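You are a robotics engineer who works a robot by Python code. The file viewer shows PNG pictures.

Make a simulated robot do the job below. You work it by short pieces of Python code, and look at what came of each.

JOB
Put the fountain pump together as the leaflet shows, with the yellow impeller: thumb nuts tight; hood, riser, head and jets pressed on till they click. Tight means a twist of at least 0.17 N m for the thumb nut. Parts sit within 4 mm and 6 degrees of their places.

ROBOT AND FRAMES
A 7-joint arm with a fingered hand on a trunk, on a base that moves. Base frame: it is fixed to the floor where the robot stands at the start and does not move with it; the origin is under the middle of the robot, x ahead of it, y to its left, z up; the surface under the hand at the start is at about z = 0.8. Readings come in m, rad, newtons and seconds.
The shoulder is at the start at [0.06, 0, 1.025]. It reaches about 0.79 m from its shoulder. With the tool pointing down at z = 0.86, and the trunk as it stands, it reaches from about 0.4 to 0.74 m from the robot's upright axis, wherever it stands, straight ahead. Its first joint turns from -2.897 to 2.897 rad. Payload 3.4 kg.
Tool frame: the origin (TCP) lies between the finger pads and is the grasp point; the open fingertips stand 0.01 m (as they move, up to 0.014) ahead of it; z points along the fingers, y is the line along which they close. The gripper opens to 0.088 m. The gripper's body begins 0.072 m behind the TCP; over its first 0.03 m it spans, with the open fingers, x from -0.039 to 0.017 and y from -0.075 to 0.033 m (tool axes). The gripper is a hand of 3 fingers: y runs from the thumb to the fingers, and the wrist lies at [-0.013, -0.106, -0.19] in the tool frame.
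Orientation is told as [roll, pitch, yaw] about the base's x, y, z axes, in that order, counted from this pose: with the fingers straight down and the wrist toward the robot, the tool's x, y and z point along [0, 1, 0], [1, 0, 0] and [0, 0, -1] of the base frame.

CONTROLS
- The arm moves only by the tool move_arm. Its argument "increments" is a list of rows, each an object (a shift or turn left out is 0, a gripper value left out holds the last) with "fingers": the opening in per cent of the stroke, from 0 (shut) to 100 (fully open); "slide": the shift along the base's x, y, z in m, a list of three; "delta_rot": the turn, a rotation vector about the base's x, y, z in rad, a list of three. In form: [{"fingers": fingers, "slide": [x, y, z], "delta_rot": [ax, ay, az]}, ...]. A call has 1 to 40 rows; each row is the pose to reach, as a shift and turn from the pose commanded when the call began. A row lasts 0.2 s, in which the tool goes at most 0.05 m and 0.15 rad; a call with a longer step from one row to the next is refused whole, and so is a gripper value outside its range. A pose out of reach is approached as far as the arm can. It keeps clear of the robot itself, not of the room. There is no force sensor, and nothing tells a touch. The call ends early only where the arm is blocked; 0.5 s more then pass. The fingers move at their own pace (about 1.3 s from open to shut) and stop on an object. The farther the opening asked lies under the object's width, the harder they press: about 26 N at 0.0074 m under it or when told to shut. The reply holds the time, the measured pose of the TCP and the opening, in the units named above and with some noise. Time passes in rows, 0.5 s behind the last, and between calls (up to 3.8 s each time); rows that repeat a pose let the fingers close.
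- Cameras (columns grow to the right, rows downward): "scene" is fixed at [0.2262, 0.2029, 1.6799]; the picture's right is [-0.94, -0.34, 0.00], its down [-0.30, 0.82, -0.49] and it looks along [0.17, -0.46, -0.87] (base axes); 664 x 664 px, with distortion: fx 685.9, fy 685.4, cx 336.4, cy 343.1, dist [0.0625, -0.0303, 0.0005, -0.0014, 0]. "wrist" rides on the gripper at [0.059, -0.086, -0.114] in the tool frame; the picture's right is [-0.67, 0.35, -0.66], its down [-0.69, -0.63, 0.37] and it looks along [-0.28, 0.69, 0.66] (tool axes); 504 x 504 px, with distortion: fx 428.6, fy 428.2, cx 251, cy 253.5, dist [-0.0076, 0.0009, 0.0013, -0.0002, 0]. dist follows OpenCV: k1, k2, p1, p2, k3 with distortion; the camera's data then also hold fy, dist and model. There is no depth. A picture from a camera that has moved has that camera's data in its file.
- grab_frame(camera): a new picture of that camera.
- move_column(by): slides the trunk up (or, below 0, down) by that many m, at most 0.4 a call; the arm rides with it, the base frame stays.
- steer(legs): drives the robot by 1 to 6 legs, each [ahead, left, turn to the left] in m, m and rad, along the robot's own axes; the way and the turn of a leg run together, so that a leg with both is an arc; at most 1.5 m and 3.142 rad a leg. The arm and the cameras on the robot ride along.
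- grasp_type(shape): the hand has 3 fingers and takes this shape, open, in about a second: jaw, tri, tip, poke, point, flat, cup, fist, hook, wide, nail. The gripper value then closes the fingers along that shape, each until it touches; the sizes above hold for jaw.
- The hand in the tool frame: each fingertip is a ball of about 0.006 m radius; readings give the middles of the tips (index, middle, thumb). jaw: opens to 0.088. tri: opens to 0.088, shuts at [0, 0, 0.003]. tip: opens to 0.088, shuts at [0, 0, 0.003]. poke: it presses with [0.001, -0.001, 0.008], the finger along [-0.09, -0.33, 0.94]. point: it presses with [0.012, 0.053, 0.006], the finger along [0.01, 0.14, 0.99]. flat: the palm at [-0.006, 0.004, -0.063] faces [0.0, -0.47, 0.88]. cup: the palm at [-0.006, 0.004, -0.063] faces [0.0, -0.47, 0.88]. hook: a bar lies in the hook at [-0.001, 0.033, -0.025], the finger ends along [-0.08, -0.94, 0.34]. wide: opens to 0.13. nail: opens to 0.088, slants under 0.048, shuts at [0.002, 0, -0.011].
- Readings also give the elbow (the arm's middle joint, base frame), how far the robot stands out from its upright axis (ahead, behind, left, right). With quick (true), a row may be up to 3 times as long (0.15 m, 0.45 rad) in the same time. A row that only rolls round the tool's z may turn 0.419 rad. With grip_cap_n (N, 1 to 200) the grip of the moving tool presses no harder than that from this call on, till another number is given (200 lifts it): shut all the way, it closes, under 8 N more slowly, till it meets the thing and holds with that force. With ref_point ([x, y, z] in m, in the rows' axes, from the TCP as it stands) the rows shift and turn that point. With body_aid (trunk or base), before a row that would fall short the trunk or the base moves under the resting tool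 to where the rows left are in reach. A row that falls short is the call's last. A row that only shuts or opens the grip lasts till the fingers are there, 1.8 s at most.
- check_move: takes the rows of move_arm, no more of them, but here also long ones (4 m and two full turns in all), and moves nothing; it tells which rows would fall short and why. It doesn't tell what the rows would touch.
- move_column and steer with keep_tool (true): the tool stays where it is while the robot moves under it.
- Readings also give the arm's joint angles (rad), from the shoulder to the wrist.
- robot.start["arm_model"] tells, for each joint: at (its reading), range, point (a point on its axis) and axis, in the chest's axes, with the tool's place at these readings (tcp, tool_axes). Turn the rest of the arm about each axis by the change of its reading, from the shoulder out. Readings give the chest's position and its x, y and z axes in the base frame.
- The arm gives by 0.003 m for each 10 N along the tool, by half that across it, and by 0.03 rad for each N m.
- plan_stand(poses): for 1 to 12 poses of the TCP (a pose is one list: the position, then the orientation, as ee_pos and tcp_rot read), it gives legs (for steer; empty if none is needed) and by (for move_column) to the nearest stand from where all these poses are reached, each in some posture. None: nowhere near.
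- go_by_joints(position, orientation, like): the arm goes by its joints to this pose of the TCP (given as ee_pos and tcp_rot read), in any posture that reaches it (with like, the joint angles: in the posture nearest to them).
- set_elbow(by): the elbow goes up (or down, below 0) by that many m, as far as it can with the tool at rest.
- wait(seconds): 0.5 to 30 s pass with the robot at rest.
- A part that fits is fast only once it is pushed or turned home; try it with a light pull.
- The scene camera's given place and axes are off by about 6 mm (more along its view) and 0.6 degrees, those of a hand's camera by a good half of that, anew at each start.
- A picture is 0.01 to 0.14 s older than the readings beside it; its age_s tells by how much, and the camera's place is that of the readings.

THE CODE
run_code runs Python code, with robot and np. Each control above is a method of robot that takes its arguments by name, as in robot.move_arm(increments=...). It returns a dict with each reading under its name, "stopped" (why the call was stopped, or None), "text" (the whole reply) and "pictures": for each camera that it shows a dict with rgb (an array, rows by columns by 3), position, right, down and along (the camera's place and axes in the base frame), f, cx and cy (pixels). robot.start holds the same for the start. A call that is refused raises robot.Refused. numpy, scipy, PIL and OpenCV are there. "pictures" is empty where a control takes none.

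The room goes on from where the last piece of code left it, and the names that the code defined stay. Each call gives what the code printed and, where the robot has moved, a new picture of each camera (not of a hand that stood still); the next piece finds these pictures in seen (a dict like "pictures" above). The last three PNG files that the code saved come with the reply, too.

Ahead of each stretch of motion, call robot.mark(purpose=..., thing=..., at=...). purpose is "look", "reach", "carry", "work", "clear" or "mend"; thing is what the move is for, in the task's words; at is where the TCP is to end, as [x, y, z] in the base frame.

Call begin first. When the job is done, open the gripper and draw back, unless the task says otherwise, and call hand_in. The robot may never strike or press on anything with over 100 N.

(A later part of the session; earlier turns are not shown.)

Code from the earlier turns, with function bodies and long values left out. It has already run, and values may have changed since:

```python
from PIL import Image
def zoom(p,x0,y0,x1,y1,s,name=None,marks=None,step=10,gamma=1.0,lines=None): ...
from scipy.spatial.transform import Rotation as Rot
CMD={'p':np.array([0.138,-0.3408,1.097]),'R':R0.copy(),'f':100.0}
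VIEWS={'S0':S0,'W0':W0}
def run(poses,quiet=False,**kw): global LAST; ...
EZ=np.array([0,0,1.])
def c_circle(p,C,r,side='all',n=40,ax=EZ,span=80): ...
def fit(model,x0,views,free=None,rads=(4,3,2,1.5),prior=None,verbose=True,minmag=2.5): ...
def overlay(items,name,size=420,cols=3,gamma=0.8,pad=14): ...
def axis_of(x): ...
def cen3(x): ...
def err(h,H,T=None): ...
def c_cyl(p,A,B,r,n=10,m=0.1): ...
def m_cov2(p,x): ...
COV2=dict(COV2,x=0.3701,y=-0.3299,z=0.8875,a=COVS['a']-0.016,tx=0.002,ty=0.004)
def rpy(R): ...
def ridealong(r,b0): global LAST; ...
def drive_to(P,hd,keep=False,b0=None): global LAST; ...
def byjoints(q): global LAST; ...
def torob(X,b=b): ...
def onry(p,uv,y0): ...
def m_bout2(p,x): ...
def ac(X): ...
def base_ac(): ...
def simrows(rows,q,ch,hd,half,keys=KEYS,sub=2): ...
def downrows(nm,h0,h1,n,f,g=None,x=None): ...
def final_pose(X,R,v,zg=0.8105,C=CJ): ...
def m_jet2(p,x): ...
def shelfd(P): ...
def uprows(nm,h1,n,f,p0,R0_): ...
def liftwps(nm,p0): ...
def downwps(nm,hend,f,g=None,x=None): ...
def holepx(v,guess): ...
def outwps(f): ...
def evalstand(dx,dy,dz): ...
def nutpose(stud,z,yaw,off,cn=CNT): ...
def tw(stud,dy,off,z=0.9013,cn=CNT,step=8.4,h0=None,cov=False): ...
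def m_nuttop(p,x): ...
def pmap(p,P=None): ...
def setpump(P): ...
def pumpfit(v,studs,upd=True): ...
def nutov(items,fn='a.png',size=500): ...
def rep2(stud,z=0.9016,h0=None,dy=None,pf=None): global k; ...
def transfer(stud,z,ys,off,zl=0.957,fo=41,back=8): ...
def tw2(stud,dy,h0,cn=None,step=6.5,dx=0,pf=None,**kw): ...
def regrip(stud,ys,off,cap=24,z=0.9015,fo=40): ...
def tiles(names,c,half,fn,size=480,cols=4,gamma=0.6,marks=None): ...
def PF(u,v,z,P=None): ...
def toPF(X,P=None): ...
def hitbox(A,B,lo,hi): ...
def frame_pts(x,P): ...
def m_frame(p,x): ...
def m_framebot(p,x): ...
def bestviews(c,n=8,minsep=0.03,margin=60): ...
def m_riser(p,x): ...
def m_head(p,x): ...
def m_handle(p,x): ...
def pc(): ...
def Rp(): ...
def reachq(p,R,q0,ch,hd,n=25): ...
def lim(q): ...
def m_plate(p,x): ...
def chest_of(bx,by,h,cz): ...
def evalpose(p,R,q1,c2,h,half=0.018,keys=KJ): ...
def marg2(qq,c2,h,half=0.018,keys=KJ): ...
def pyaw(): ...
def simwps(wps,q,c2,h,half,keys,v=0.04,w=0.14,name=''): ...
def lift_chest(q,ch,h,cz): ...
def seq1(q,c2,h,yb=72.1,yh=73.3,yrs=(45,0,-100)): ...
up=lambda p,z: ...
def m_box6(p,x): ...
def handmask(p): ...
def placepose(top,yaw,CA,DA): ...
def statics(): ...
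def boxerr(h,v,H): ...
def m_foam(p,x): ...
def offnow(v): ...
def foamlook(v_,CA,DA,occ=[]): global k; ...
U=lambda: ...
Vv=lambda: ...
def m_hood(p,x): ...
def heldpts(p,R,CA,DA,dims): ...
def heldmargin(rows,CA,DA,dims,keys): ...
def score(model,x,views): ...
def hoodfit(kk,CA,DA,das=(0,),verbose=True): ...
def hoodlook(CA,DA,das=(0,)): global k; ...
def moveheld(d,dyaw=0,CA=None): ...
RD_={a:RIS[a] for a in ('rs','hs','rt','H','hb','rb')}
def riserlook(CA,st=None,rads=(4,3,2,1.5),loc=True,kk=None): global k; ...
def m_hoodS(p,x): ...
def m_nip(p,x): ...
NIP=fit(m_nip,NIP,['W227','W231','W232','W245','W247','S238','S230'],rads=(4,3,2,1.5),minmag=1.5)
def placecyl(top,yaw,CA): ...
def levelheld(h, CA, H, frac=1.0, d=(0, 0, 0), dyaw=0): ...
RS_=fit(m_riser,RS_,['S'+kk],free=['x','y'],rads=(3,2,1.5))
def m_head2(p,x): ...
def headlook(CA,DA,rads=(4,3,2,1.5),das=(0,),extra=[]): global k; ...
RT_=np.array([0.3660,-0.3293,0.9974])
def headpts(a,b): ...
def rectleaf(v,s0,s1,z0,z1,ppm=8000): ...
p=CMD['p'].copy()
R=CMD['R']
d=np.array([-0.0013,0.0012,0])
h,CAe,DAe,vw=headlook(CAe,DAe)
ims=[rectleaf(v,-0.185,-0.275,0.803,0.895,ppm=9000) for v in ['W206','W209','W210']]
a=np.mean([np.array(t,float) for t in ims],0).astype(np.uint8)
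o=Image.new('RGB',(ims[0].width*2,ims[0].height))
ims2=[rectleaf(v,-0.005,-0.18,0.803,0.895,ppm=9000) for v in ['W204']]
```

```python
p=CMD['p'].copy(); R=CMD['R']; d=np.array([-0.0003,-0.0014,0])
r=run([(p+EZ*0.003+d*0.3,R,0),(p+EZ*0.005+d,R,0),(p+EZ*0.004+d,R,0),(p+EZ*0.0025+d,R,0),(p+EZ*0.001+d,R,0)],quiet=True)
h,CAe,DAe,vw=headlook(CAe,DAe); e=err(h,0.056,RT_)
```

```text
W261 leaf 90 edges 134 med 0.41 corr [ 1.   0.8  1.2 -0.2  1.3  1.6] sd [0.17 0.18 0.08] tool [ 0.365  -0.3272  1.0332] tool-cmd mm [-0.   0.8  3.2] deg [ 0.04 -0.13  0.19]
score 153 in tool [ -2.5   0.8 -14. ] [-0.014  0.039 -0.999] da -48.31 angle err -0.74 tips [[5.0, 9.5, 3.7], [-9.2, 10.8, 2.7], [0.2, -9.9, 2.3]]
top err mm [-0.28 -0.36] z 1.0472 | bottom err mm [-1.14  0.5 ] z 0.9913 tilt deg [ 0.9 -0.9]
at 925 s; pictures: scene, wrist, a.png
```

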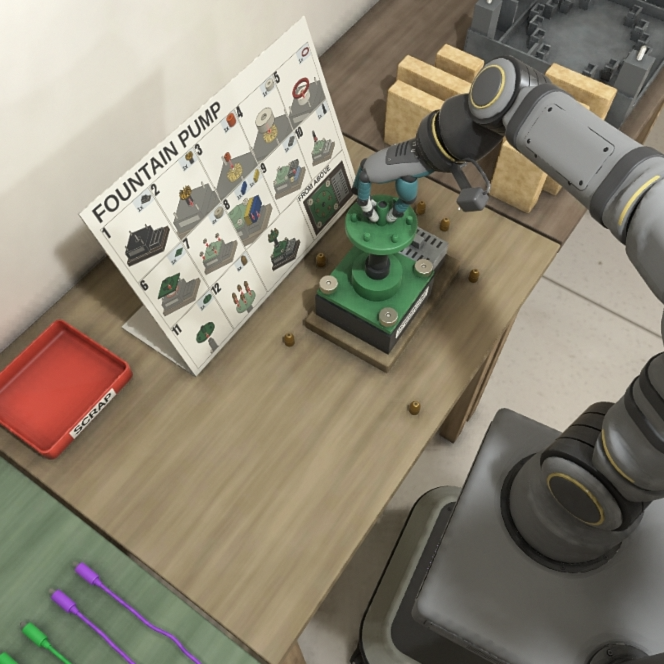

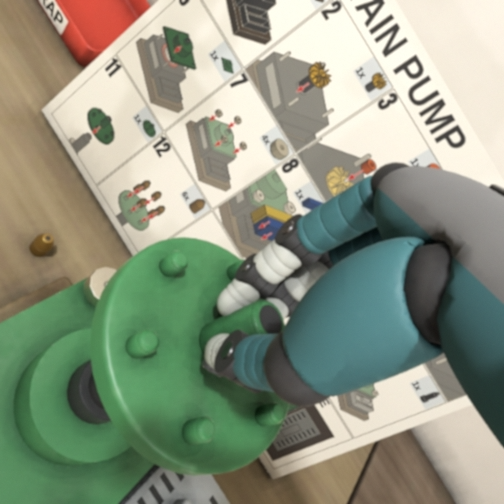

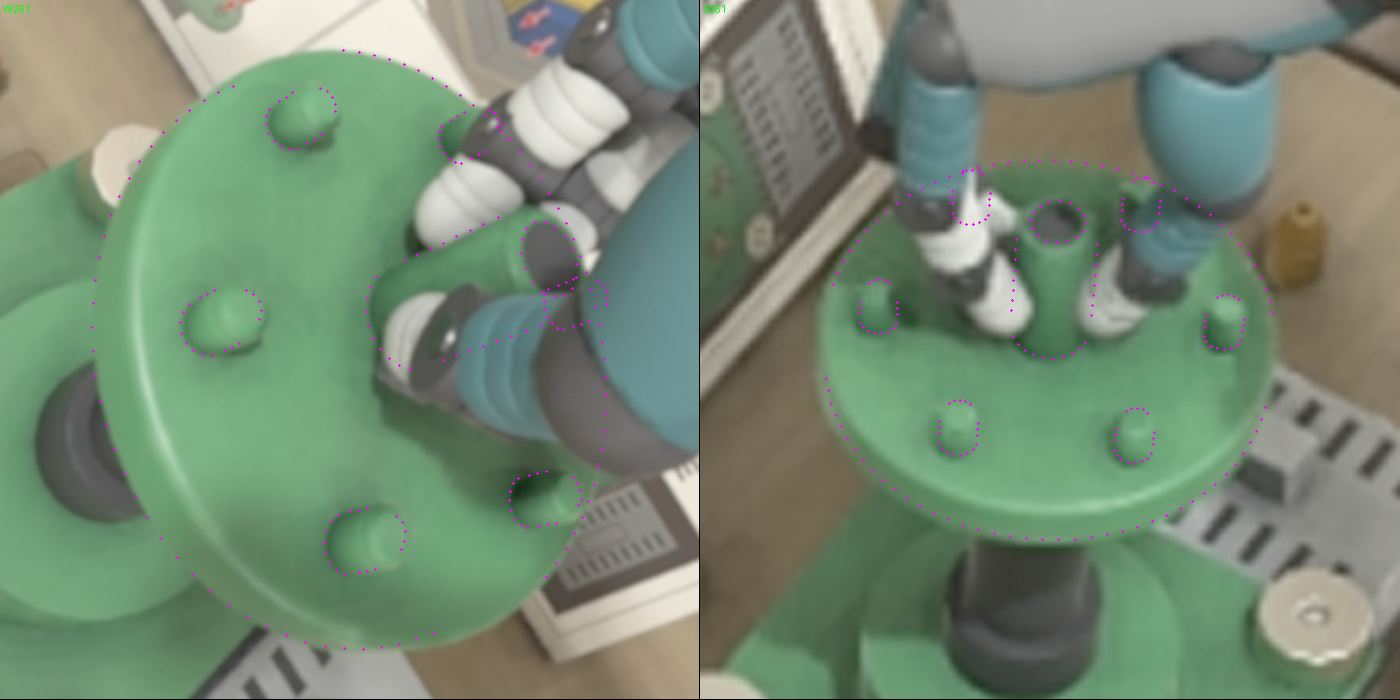

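```python
def m_riserlow(p,x):
    b=cen3(x); a=axis_of(x); u=lambda h:b+a*h
    return [c_cyl(p,u(0.0154),u(x['L']),RD_['rt'],n=12,m=0.1),c_cyl(p,u(0),u(0.0154),RD_['rb'],n=5,m=0.2),c_circle(p,u(0),RD_['rb'],'near',ax=a,n=20,span=75)]
for v in ['S255','S256','S257','S258','S259','S260','S261']:
    x=fit(m_riserlow,dict(x=NIP['x'],y=NIP['y'],z=0.9141,tx=0,ty=0,L=0.036),[v],free=['x','y','tx'],rads=(3,2,1.5),minmag=1.5,verbose=False); print(v,np.round(1000*(cen3(x)-cen3(NIP))[:2],2),round(np.degrees(x['tx']),2))
for v in ['S256','S257']:
    x=fit(m_riser,dict(RS_,tx=0,ty=0),[v],free=['x','y','tx','ty'],rads=(3,2,1.5),minmag=1.5,verbose=False); err(x,0.0833,cen3(NIP))
hs=fit(m_head2,dict(h),['S261'],free=['x','y','tx','ty','a'],rads=(3,2,1.5),minmag=1.5); err(hs,0.056,RT_)
hw=fit(m_head2,dict(h),['W261'],free=['x','y','z','tx','ty','a'],rads=(3,2,1.5),minmag=1.5); err(hw,0.056,RT_)
a=zoom(VIEWS['S257'],340,190,420,290,8,step=10,gamma=0.7); b=zoom(VIEWS['S261'],340,190,420,290,8,step=10,gamma=0.7)
o=Image.new('RGB',(a.width*2,a.height)); o.paste(a,(0,0)); o.paste(b,(a.width,0)); o.save('a.png')
overlay([('W261',m_riserlow,dict(x=NIP['x'],y=NIP['y'],z=0.9141,tx=0,ty=0,L=0.036)),('W255',m_cov2,COV2),('W261',m_cov2,COV2)],'b.png',size=600,gamma=0.6)
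```

```text
S255 [0.48 0.47] -3.82
S256 [-0.11  0.46] -1.16
S257 [-0.12  0.45] -1.12
S258 [-0.19  0.45] -0.58
S259 [-0.8   0.45] 3.52
S260 [-0.63  0.5 ] 2.42
S261 [-0.55  0.47] 1.88
top err mm [-0.3   0.19] z 0.9974 | bottom err mm [-0.39  0.37] z 0.9141 tilt deg [ 0.1 -0.1]
top err mm [-0.26  0.15] z 0.9974 | bottom err mm [-0.38  0.35] z 0.9141 tilt deg [ 0.1 -0.1]
{'x': (0.3661, 0.0001), 'y': (-0.3284, 0.0001), 'tx': (0.0197, 0.0051), 'ty': (-0.0075, 0.0035), 'a': (-0.7606, 0.0039)} n 211 med 0.36
top err mm [0.09 0.92] z 1.0472 | bottom err mm [-1.01  1.34] z 0.9913 tilt deg [ 1.1 -0.4]
{'x': (0.3656, 0.0), 'y': (-0.3296, 0.0001), 'z': (1.0475, 0.0001), 'tx': (0.0166, 0.0013), 'ty': (-0.0146, 0.0016), 'a': (-0.7554, 0.0012)} n 148 med 0.24
top err mm [-0.42 -0.31] z 1.0475 | bottom err mm [-1.35  0.5 ] z 0.9916 tilt deg [ 1.  -0.8]
at 925 s; pictures: a.png, b.png
```

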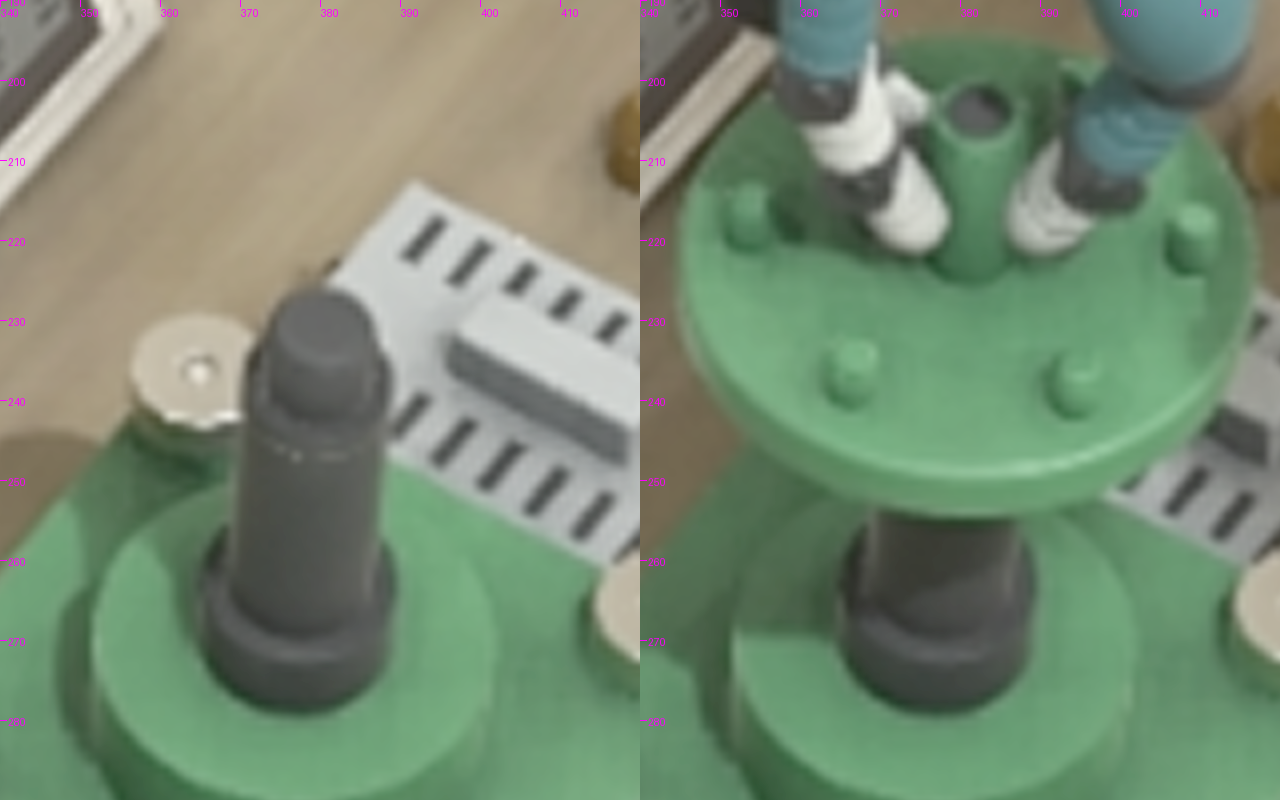

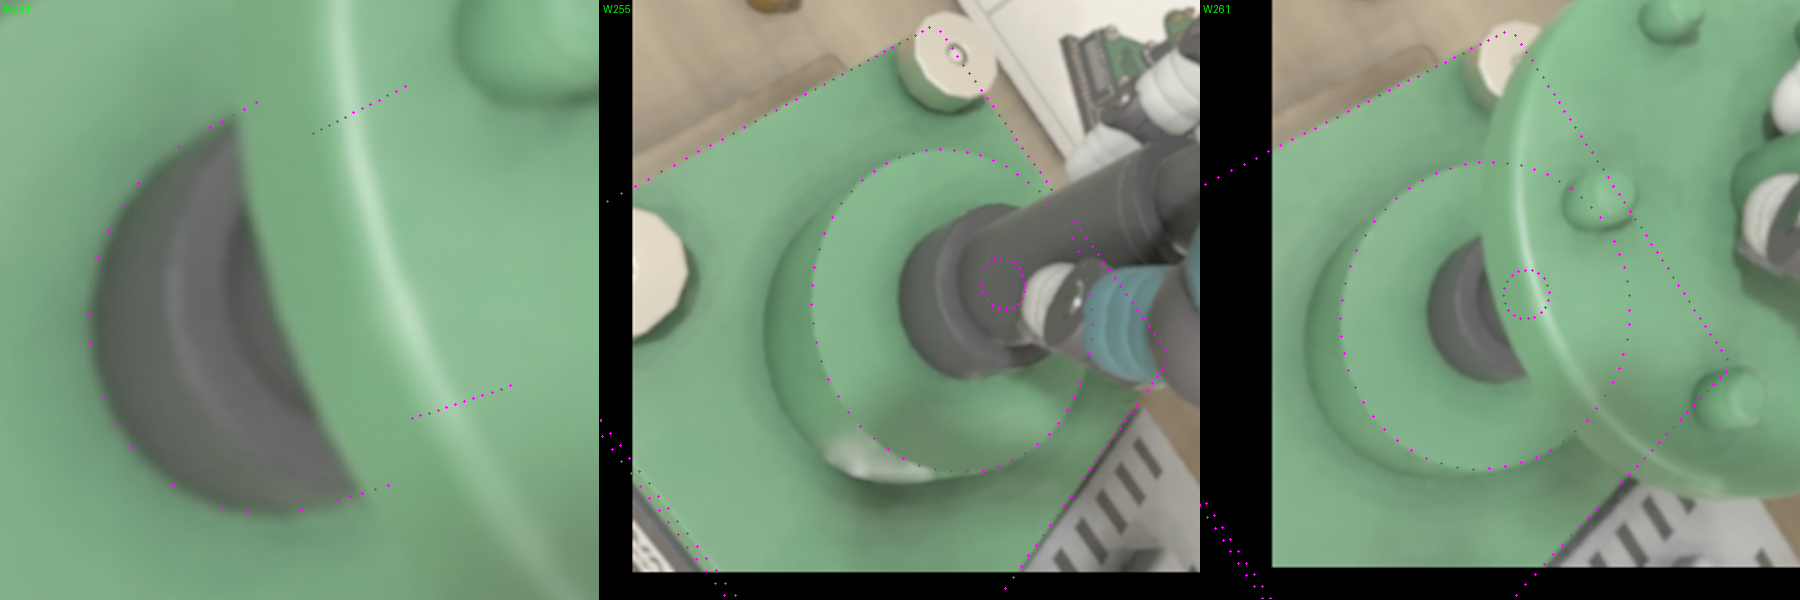

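```python
robot.mark(purpose='work',thing='head',at=[float(a) for a in up(CMD['p'],1.026)])
p=CMD['p'].copy(); R=CMD['R']; d=np.array([-0.0005,0.0005,0])
r=run([(p+d,R,0),(p-EZ*0.0015+d,R,0),(p-EZ*0.003+d,R,0),(p-EZ*0.0045+d,R,0)],quiet=True,grip_cap_n=15)
h,CAe,DAe,vw=headlook(CAe,DAe); e=err(h,0.056,RT_)
```

```text
W262 leaf 90 edges 135 med 0.45 corr [ 0.2 -0.6  0.8 -1.   1.3  0.2] sd [0.17 0.18 0.07] tool [ 0.3633 -0.3264  1.0308] tool-cmd mm [-1.3  1.2  5.3] deg [-0.1  -0.48  0.15]
score 153 in tool [ -2.4   0.7 -15. ] [ 0.001  0.009 -1.   ] da -48.69 angle err -1.16 tips [[6.3, 7.8, 3.3], [-9.2, 10.8, 2.7], [1.7, -9.9, 1.4]]
top err mm [-2.28  0.56] z 1.0459 | bottom err mm [-1.05  0.59] z 0.9899 tilt deg [-1.3 -0. ]
at 926 s; pictures: scene, wrist, a.png
```

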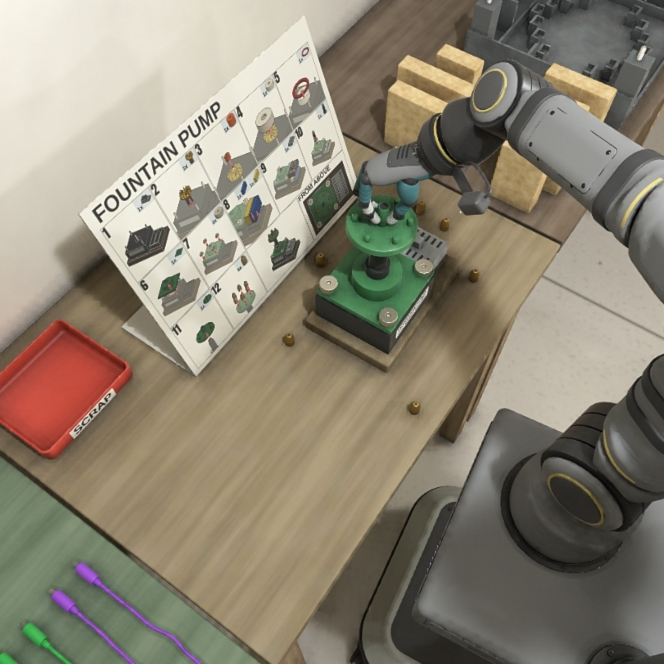

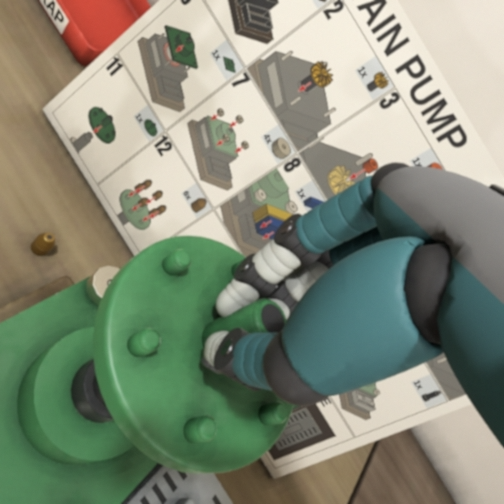

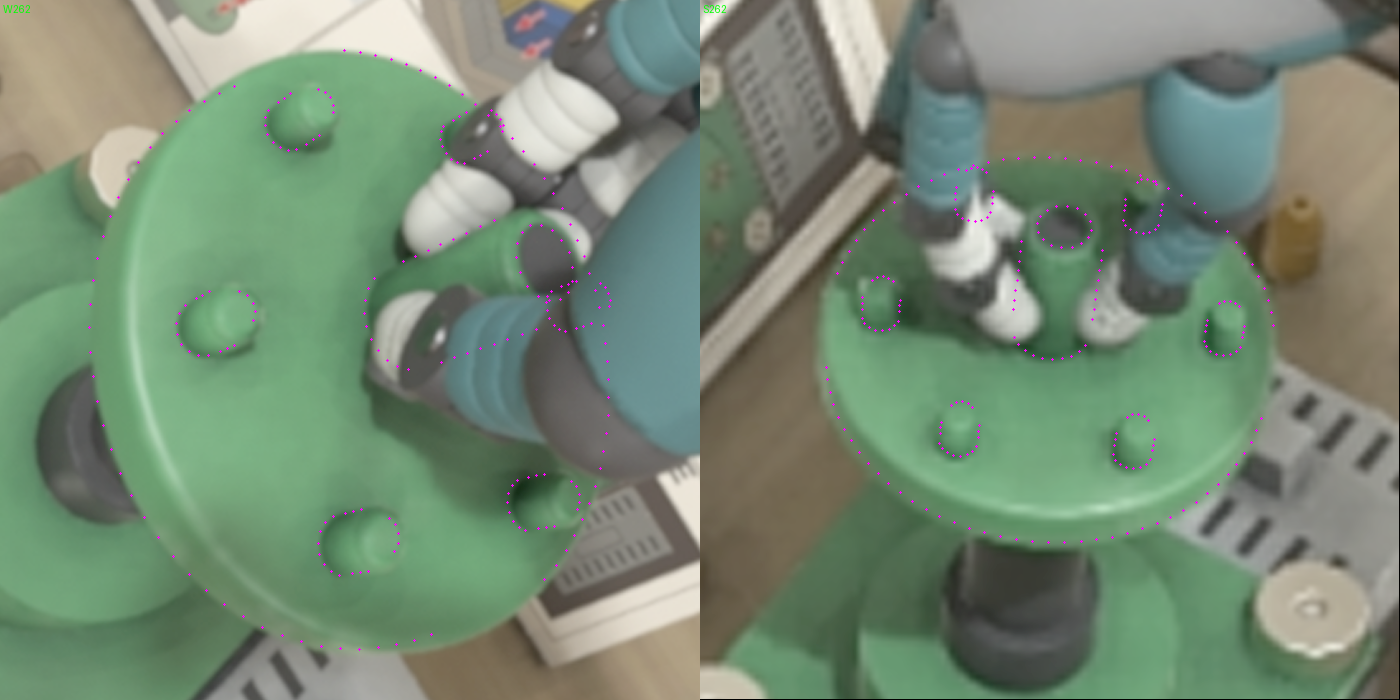

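```python
p=CMD['p'].copy(); R=CMD['R']; d=np.array([0.0012,0.0,0])
r=run([(p+d*0.6-EZ*0.001,R,0),(p-EZ*0.002+d,R,0),(p-EZ*0.0035+d,R,0),(p-EZ*0.005+d,R,0)],quiet=True)
h,CAe,DAe,vw=headlook(CAe,DAe); e=err(h,0.056,RT_)
```

```text
W263 leaf 90 edges 140 med 0.43 corr [ 0.8  0.3  0.  -0.2  1.2  1.3] sd [0.17 0.17 0.07] tool [ 0.3647 -0.3268  1.0286] tool-cmd mm [-1.   0.8  8. ] deg [-0.17 -0.6   0.07]
score 167 in tool [ -2.5   1.2 -16.3] [-0.011  0.048 -0.999] da -49.16 angle err -1.71 tips [[6.3, 7.8, 3.3], [-9.6, 10.3, 2.2], [1.0, -9.2, 2.1]]
top err mm [-0.38  0.11] z 1.0449 | bottom err mm [-1.25  0.58] z 0.989 tilt deg [ 0.9 -0.5]
at 927 s; pictures: scene, wrist, a.png
```

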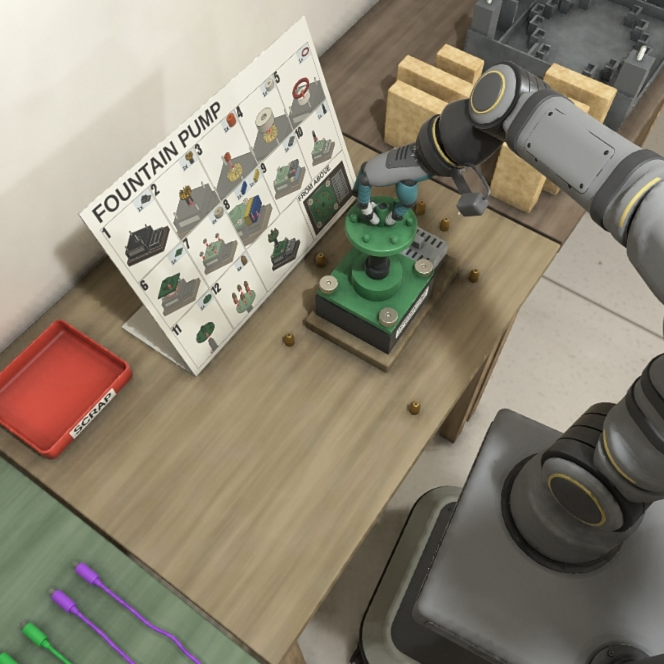

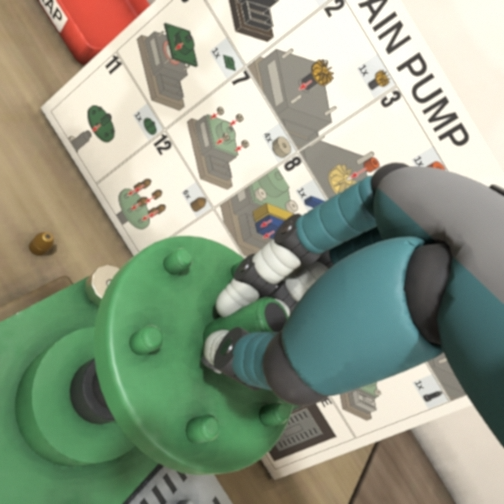

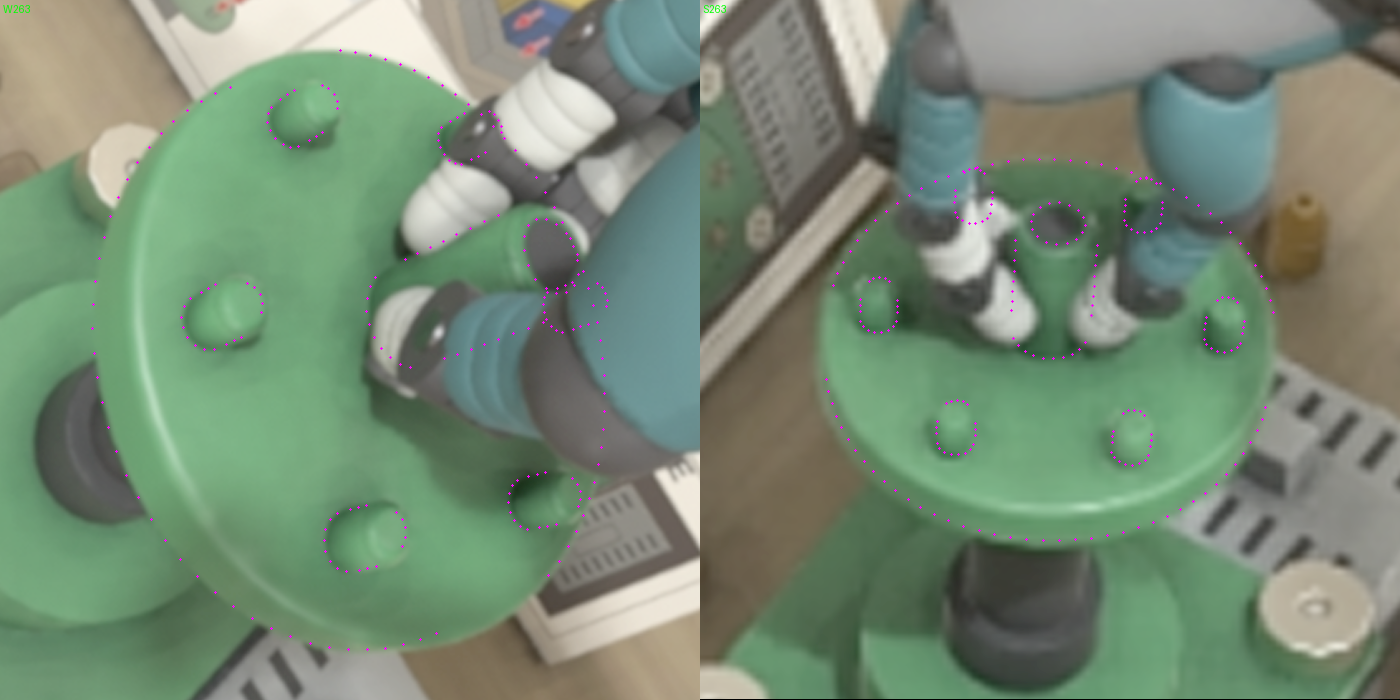

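```python
p=CMD['p'].copy(); R=CMD['R']; d=np.array([-0.0005,0.0,0])
r=run([(up(p,1.025),R,0),(up(p+d,1.029),R,0),(up(p+d,1.032),R,0),(up(p+d,1.0345),R,0)],quiet=True,grip_cap_n=11)
h,CAe,DAe,vw=headlook(CAe,DAe); e=err(h,0.056,RT_)
```

```text
W264 leaf 90 edges 135 med 0.4 corr [ 0.7 -0.3  0.7 -1.   1.5  0.2] sd [0.17 0.18 0.08] tool [ 0.3647 -0.3275  1.0313] tool-cmd mm [-0.6  0.  -3.2] deg [ 0.09 -0.03  0.19]
score 150 in tool [ -3.2   1.4 -13.6] [-0.032  0.043 -0.999] da -49.4 angle err -1.84 tips [[5.6, 8.7, 2.9], [-9.8, 10.4, 3.2], [1.2, -10.0, 2.6]]
top err mm [ 0.1  -1.34] z 1.0449 | bottom err mm [-1.16  0.54] z 0.9889 tilt deg [ 1.3 -1.9]
at 929 s; pictures: scene, wrist, a.png
```

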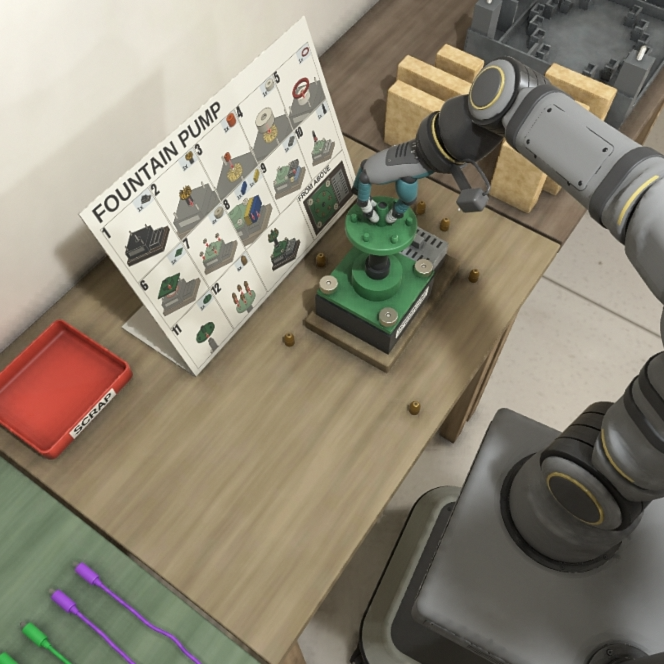

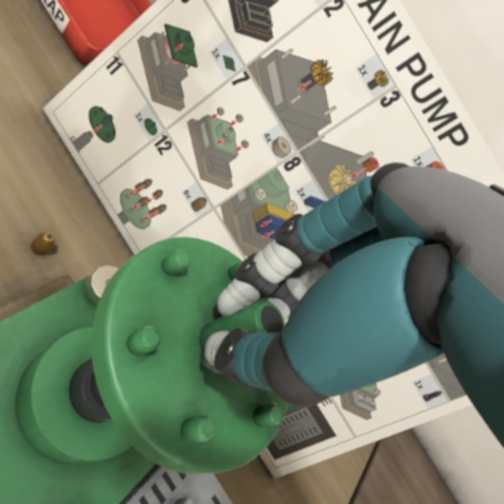

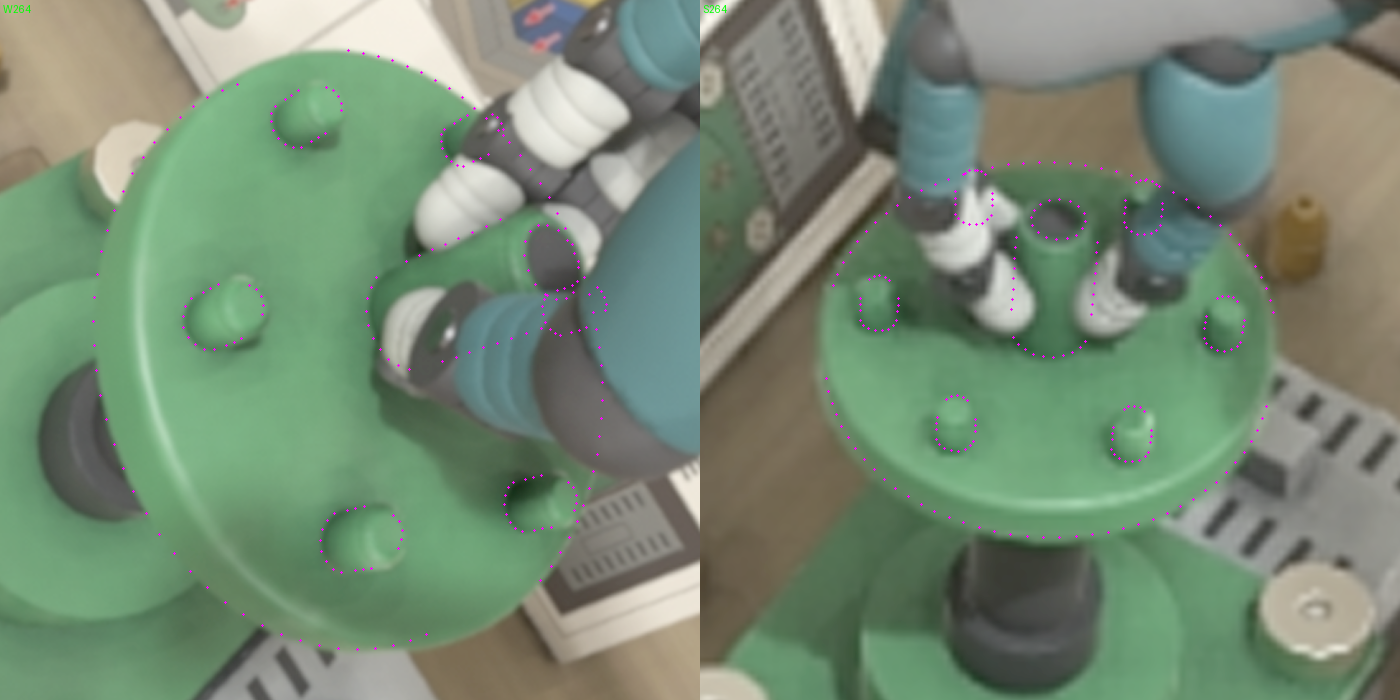

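```python
import inspect
s=robot.grab_frame(camera='scene'); w=robot.grab_frame(camera='wrist')
S=s['pictures']['scene']; Wp=w['pictures']['wrist']
Image.fromarray(S['rgb']).resize((1100,1100),Image.LANCZOS).save('a.png')
Image.fromarray((255*(Wp['rgb']/255.)**0.7).astype(np.uint8)).resize((1000,1000),Image.LANCZOS).save('b.png')
import os
print(sorted([(os.path.getmtime(f),f) for f in os.listdir('.') if f.endswith('.png')]))
print(list(VIEWS.keys())[:30])
print(os.getcwd())
```

```text
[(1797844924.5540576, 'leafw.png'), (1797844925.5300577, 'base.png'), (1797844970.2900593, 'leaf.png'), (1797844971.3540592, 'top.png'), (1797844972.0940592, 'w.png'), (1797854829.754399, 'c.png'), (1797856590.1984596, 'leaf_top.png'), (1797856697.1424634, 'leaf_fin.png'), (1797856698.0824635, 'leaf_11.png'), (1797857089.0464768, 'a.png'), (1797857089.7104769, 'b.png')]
['S0', 'W0', 'W1', 'S1', 'W2', 'S2', 'W3', 'S3', 'W4', 'S4', 'W5', 'S5', 'W6', 'S6', 'W7', 'S7', 'W8', 'S8', 'W9', 'S9', 'W10', 'S10', 'W11', 'S11', 'W12', 'S12', 'W13', 'S13', 'W14', 'S14']
/workdir/runs/start0
at 929 s; pictures: a.png, b.png
```

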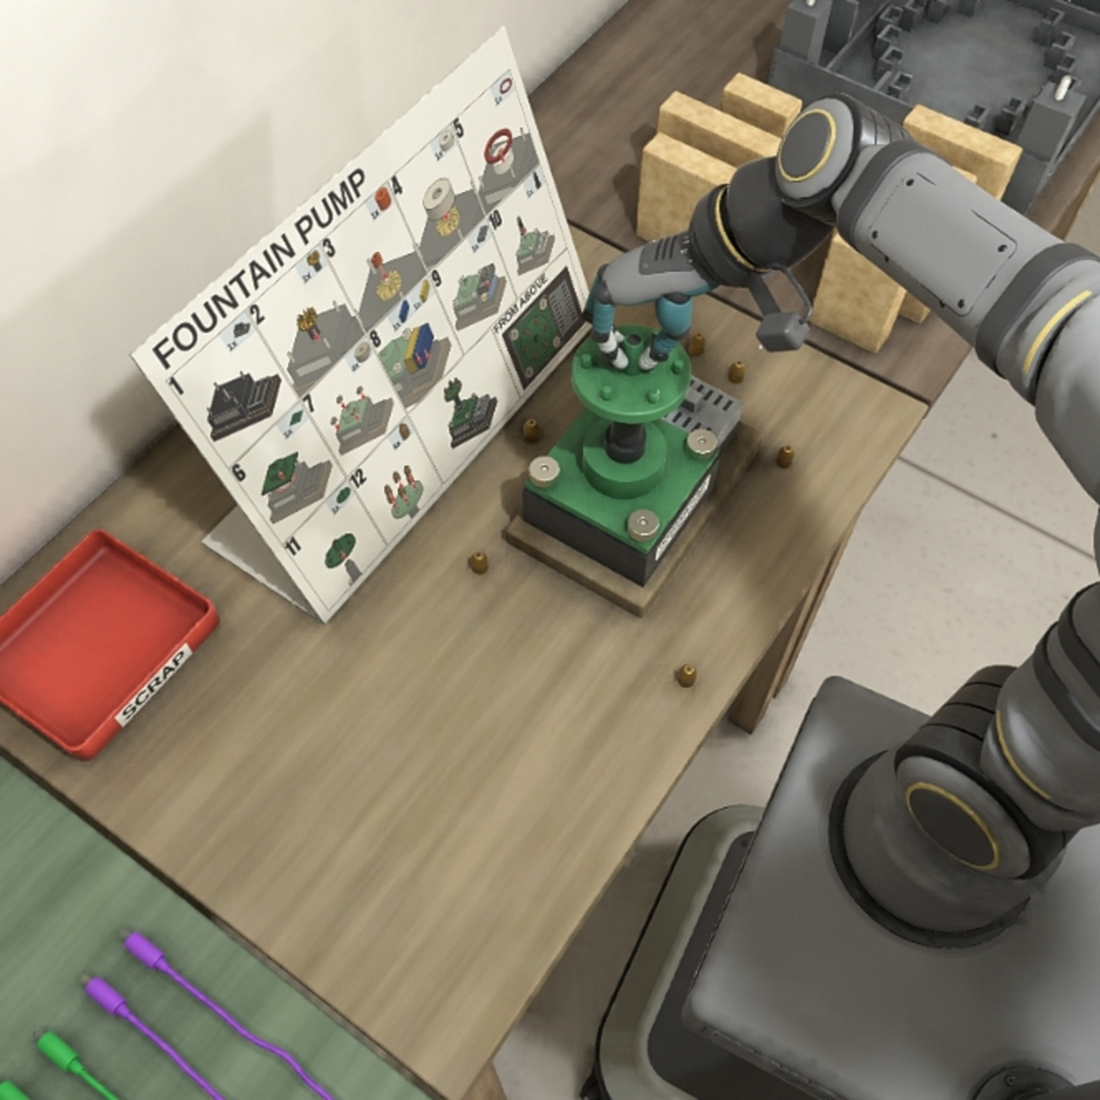

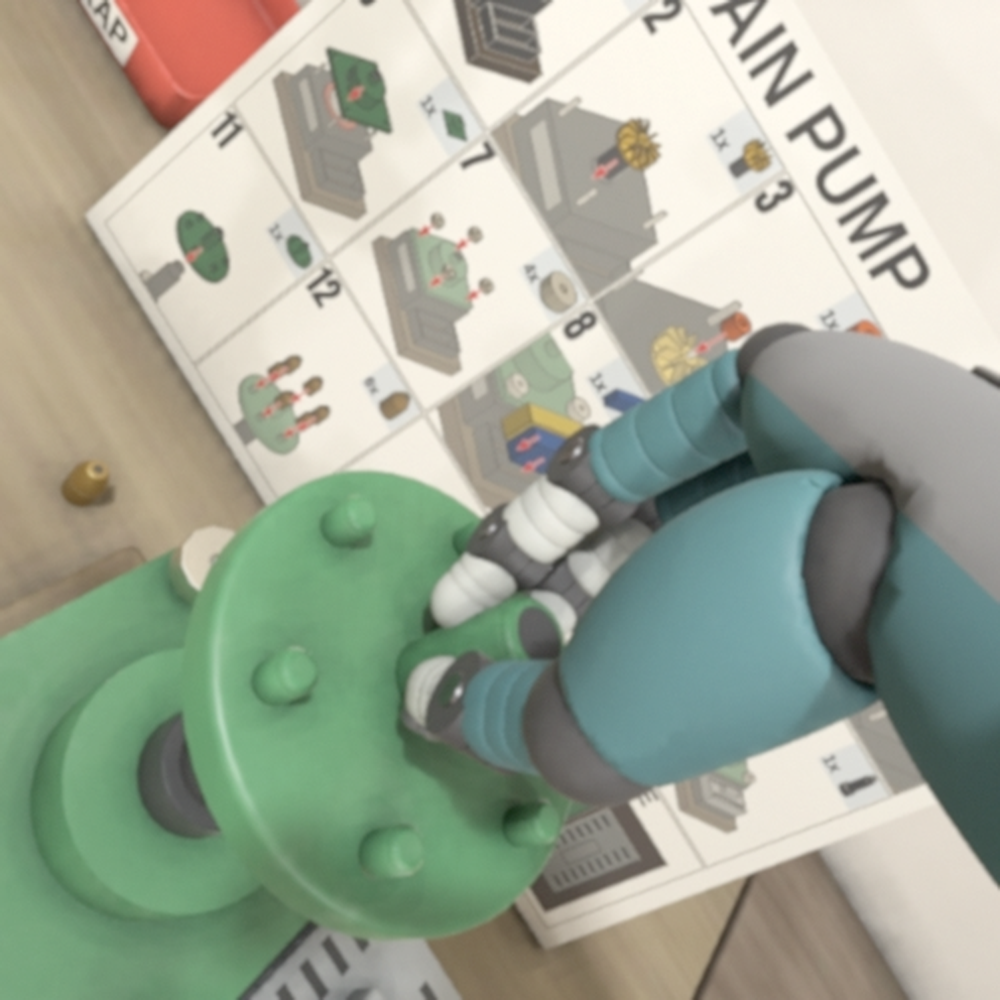

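View /workdir/runs/start0/leaf_11.png

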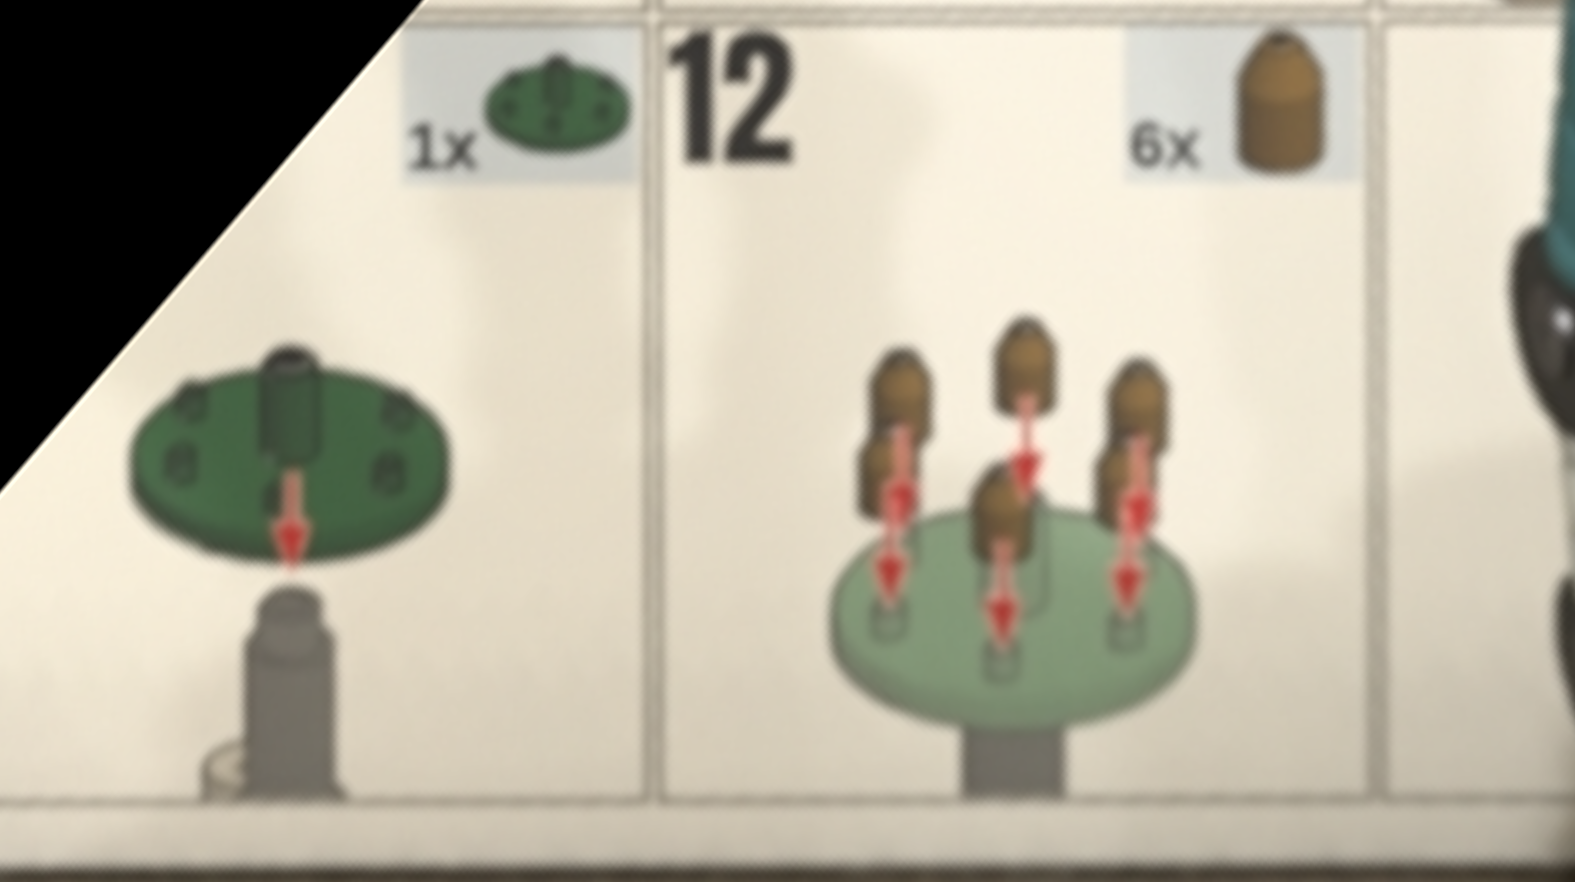

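View /workdir/runs/start0/leaf_fin.png

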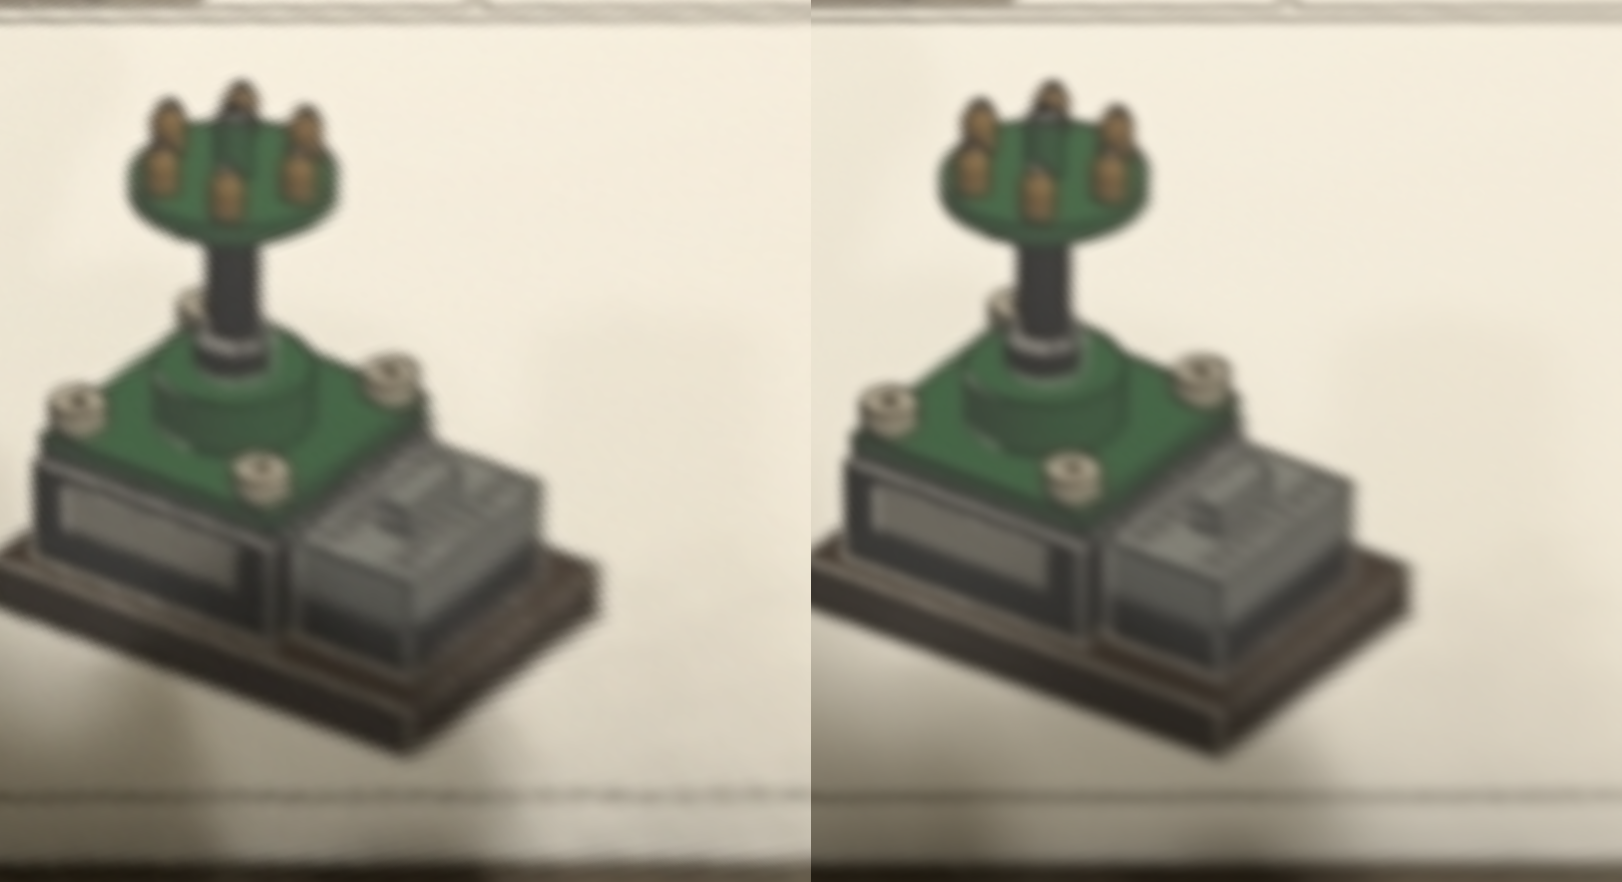

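View /workdir/runs/start0/leaf_top.png

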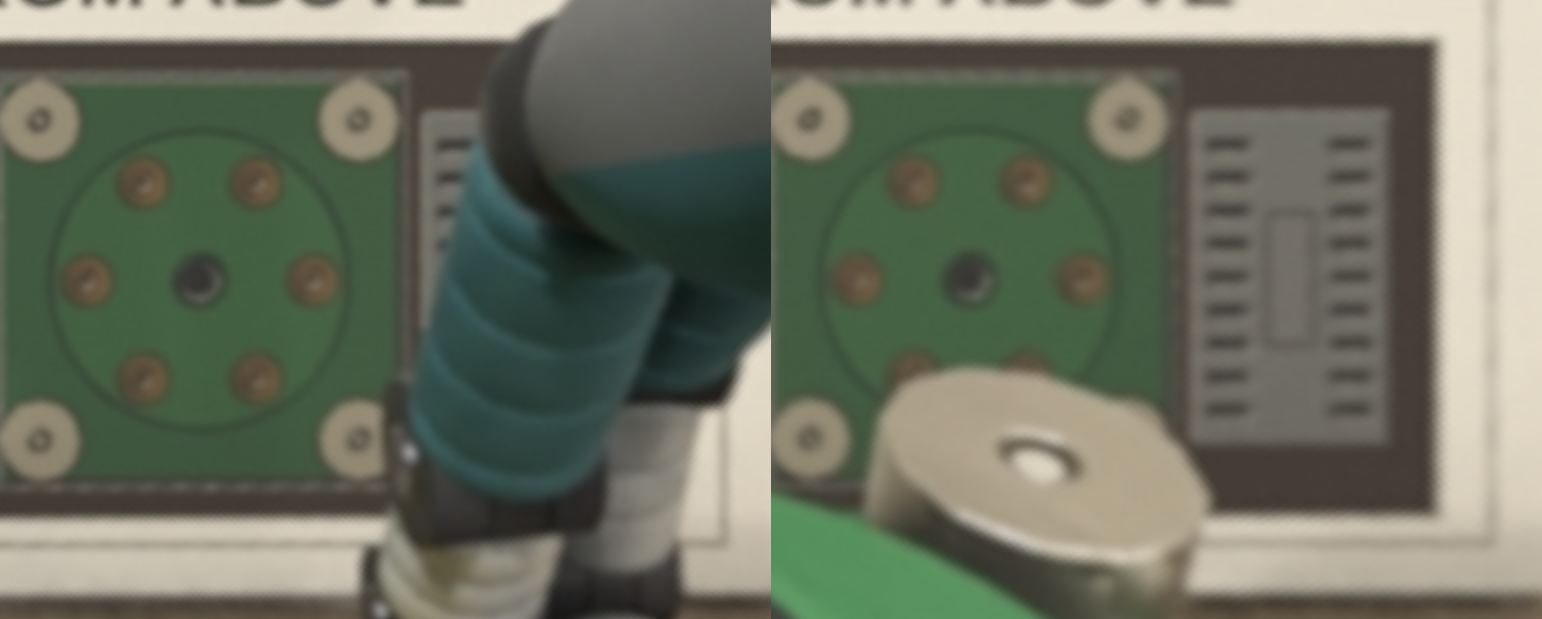

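```python
robot.mark(purpose='work',thing='head',at=[0.365,-0.327,1.026])
R0=CMD['R']; Rn=Rot.from_rotvec(EZ*np.radians(2.0)).as_matrix()@R0
p0=np.array([0.3655,-0.3272,1.031])
poses=[(p0,R0,0)]
for i,dz in enumerate([0.003,0.006,0.008,0.010,0.011,0.011,0.011]):
    Ri=Rot.from_rotvec(EZ*np.radians(2.0)*min(1,(i+1)/6)).as_matrix()@R0
    poses.append((p0-EZ*dz,Ri,0))
r=run(poses,grip_cap_n=18)
print('F',(r['ee_pos'][2]-CMD['p'][2])/0.0003, r['fingertips'])
h,CAe,DAe,vw=headlook(CAe,DAe); err(h,0.056,RT_)
```

```text
t 930.6 ee [0.3637, -0.3251, 1.0286] rot [-0.2 -1.9  6.5] w 0.0091 cmd [ 0.3655 -0.3272  1.02  ] stopped None q [0.358, -0.117, -0.363, 1.96, 0.618, 0.96, -1.234]
F 28.666666666666472 [[0.0045, 0.0077, 0.0017], [-0.0098, 0.0104, 0.0032], [0.0007, -0.0083, 0.0014]]
W265 leaf 0 edges 94 med 0.38 corr [ 0.1  0.5 -0.1 -0.1 -0.4 -0. ] sd [0.23 0.24 0.23] tool [ 0.3635 -0.3271  1.0289] tool-cmd mm [-2.   0.1  8.9] deg [-0.22 -1.06  1.7 ]
score 141 in tool [ -5.3   1.8 -15.3] [-0.061  0.041 -0.997] da -50.69 angle err 0.4 tips [[4.5, 7.7, 1.7], [-9.8, 10.4, 3.2], [0.7, -8.3, 1.4]]
top err mm [-0.61 -2.79] z 1.0443 | bottom err mm [-1.09  0.35] z 0.9884 tilt deg [ 0.5 -3.2]
at 931 s; pictures: scene, wrist, a.png
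```

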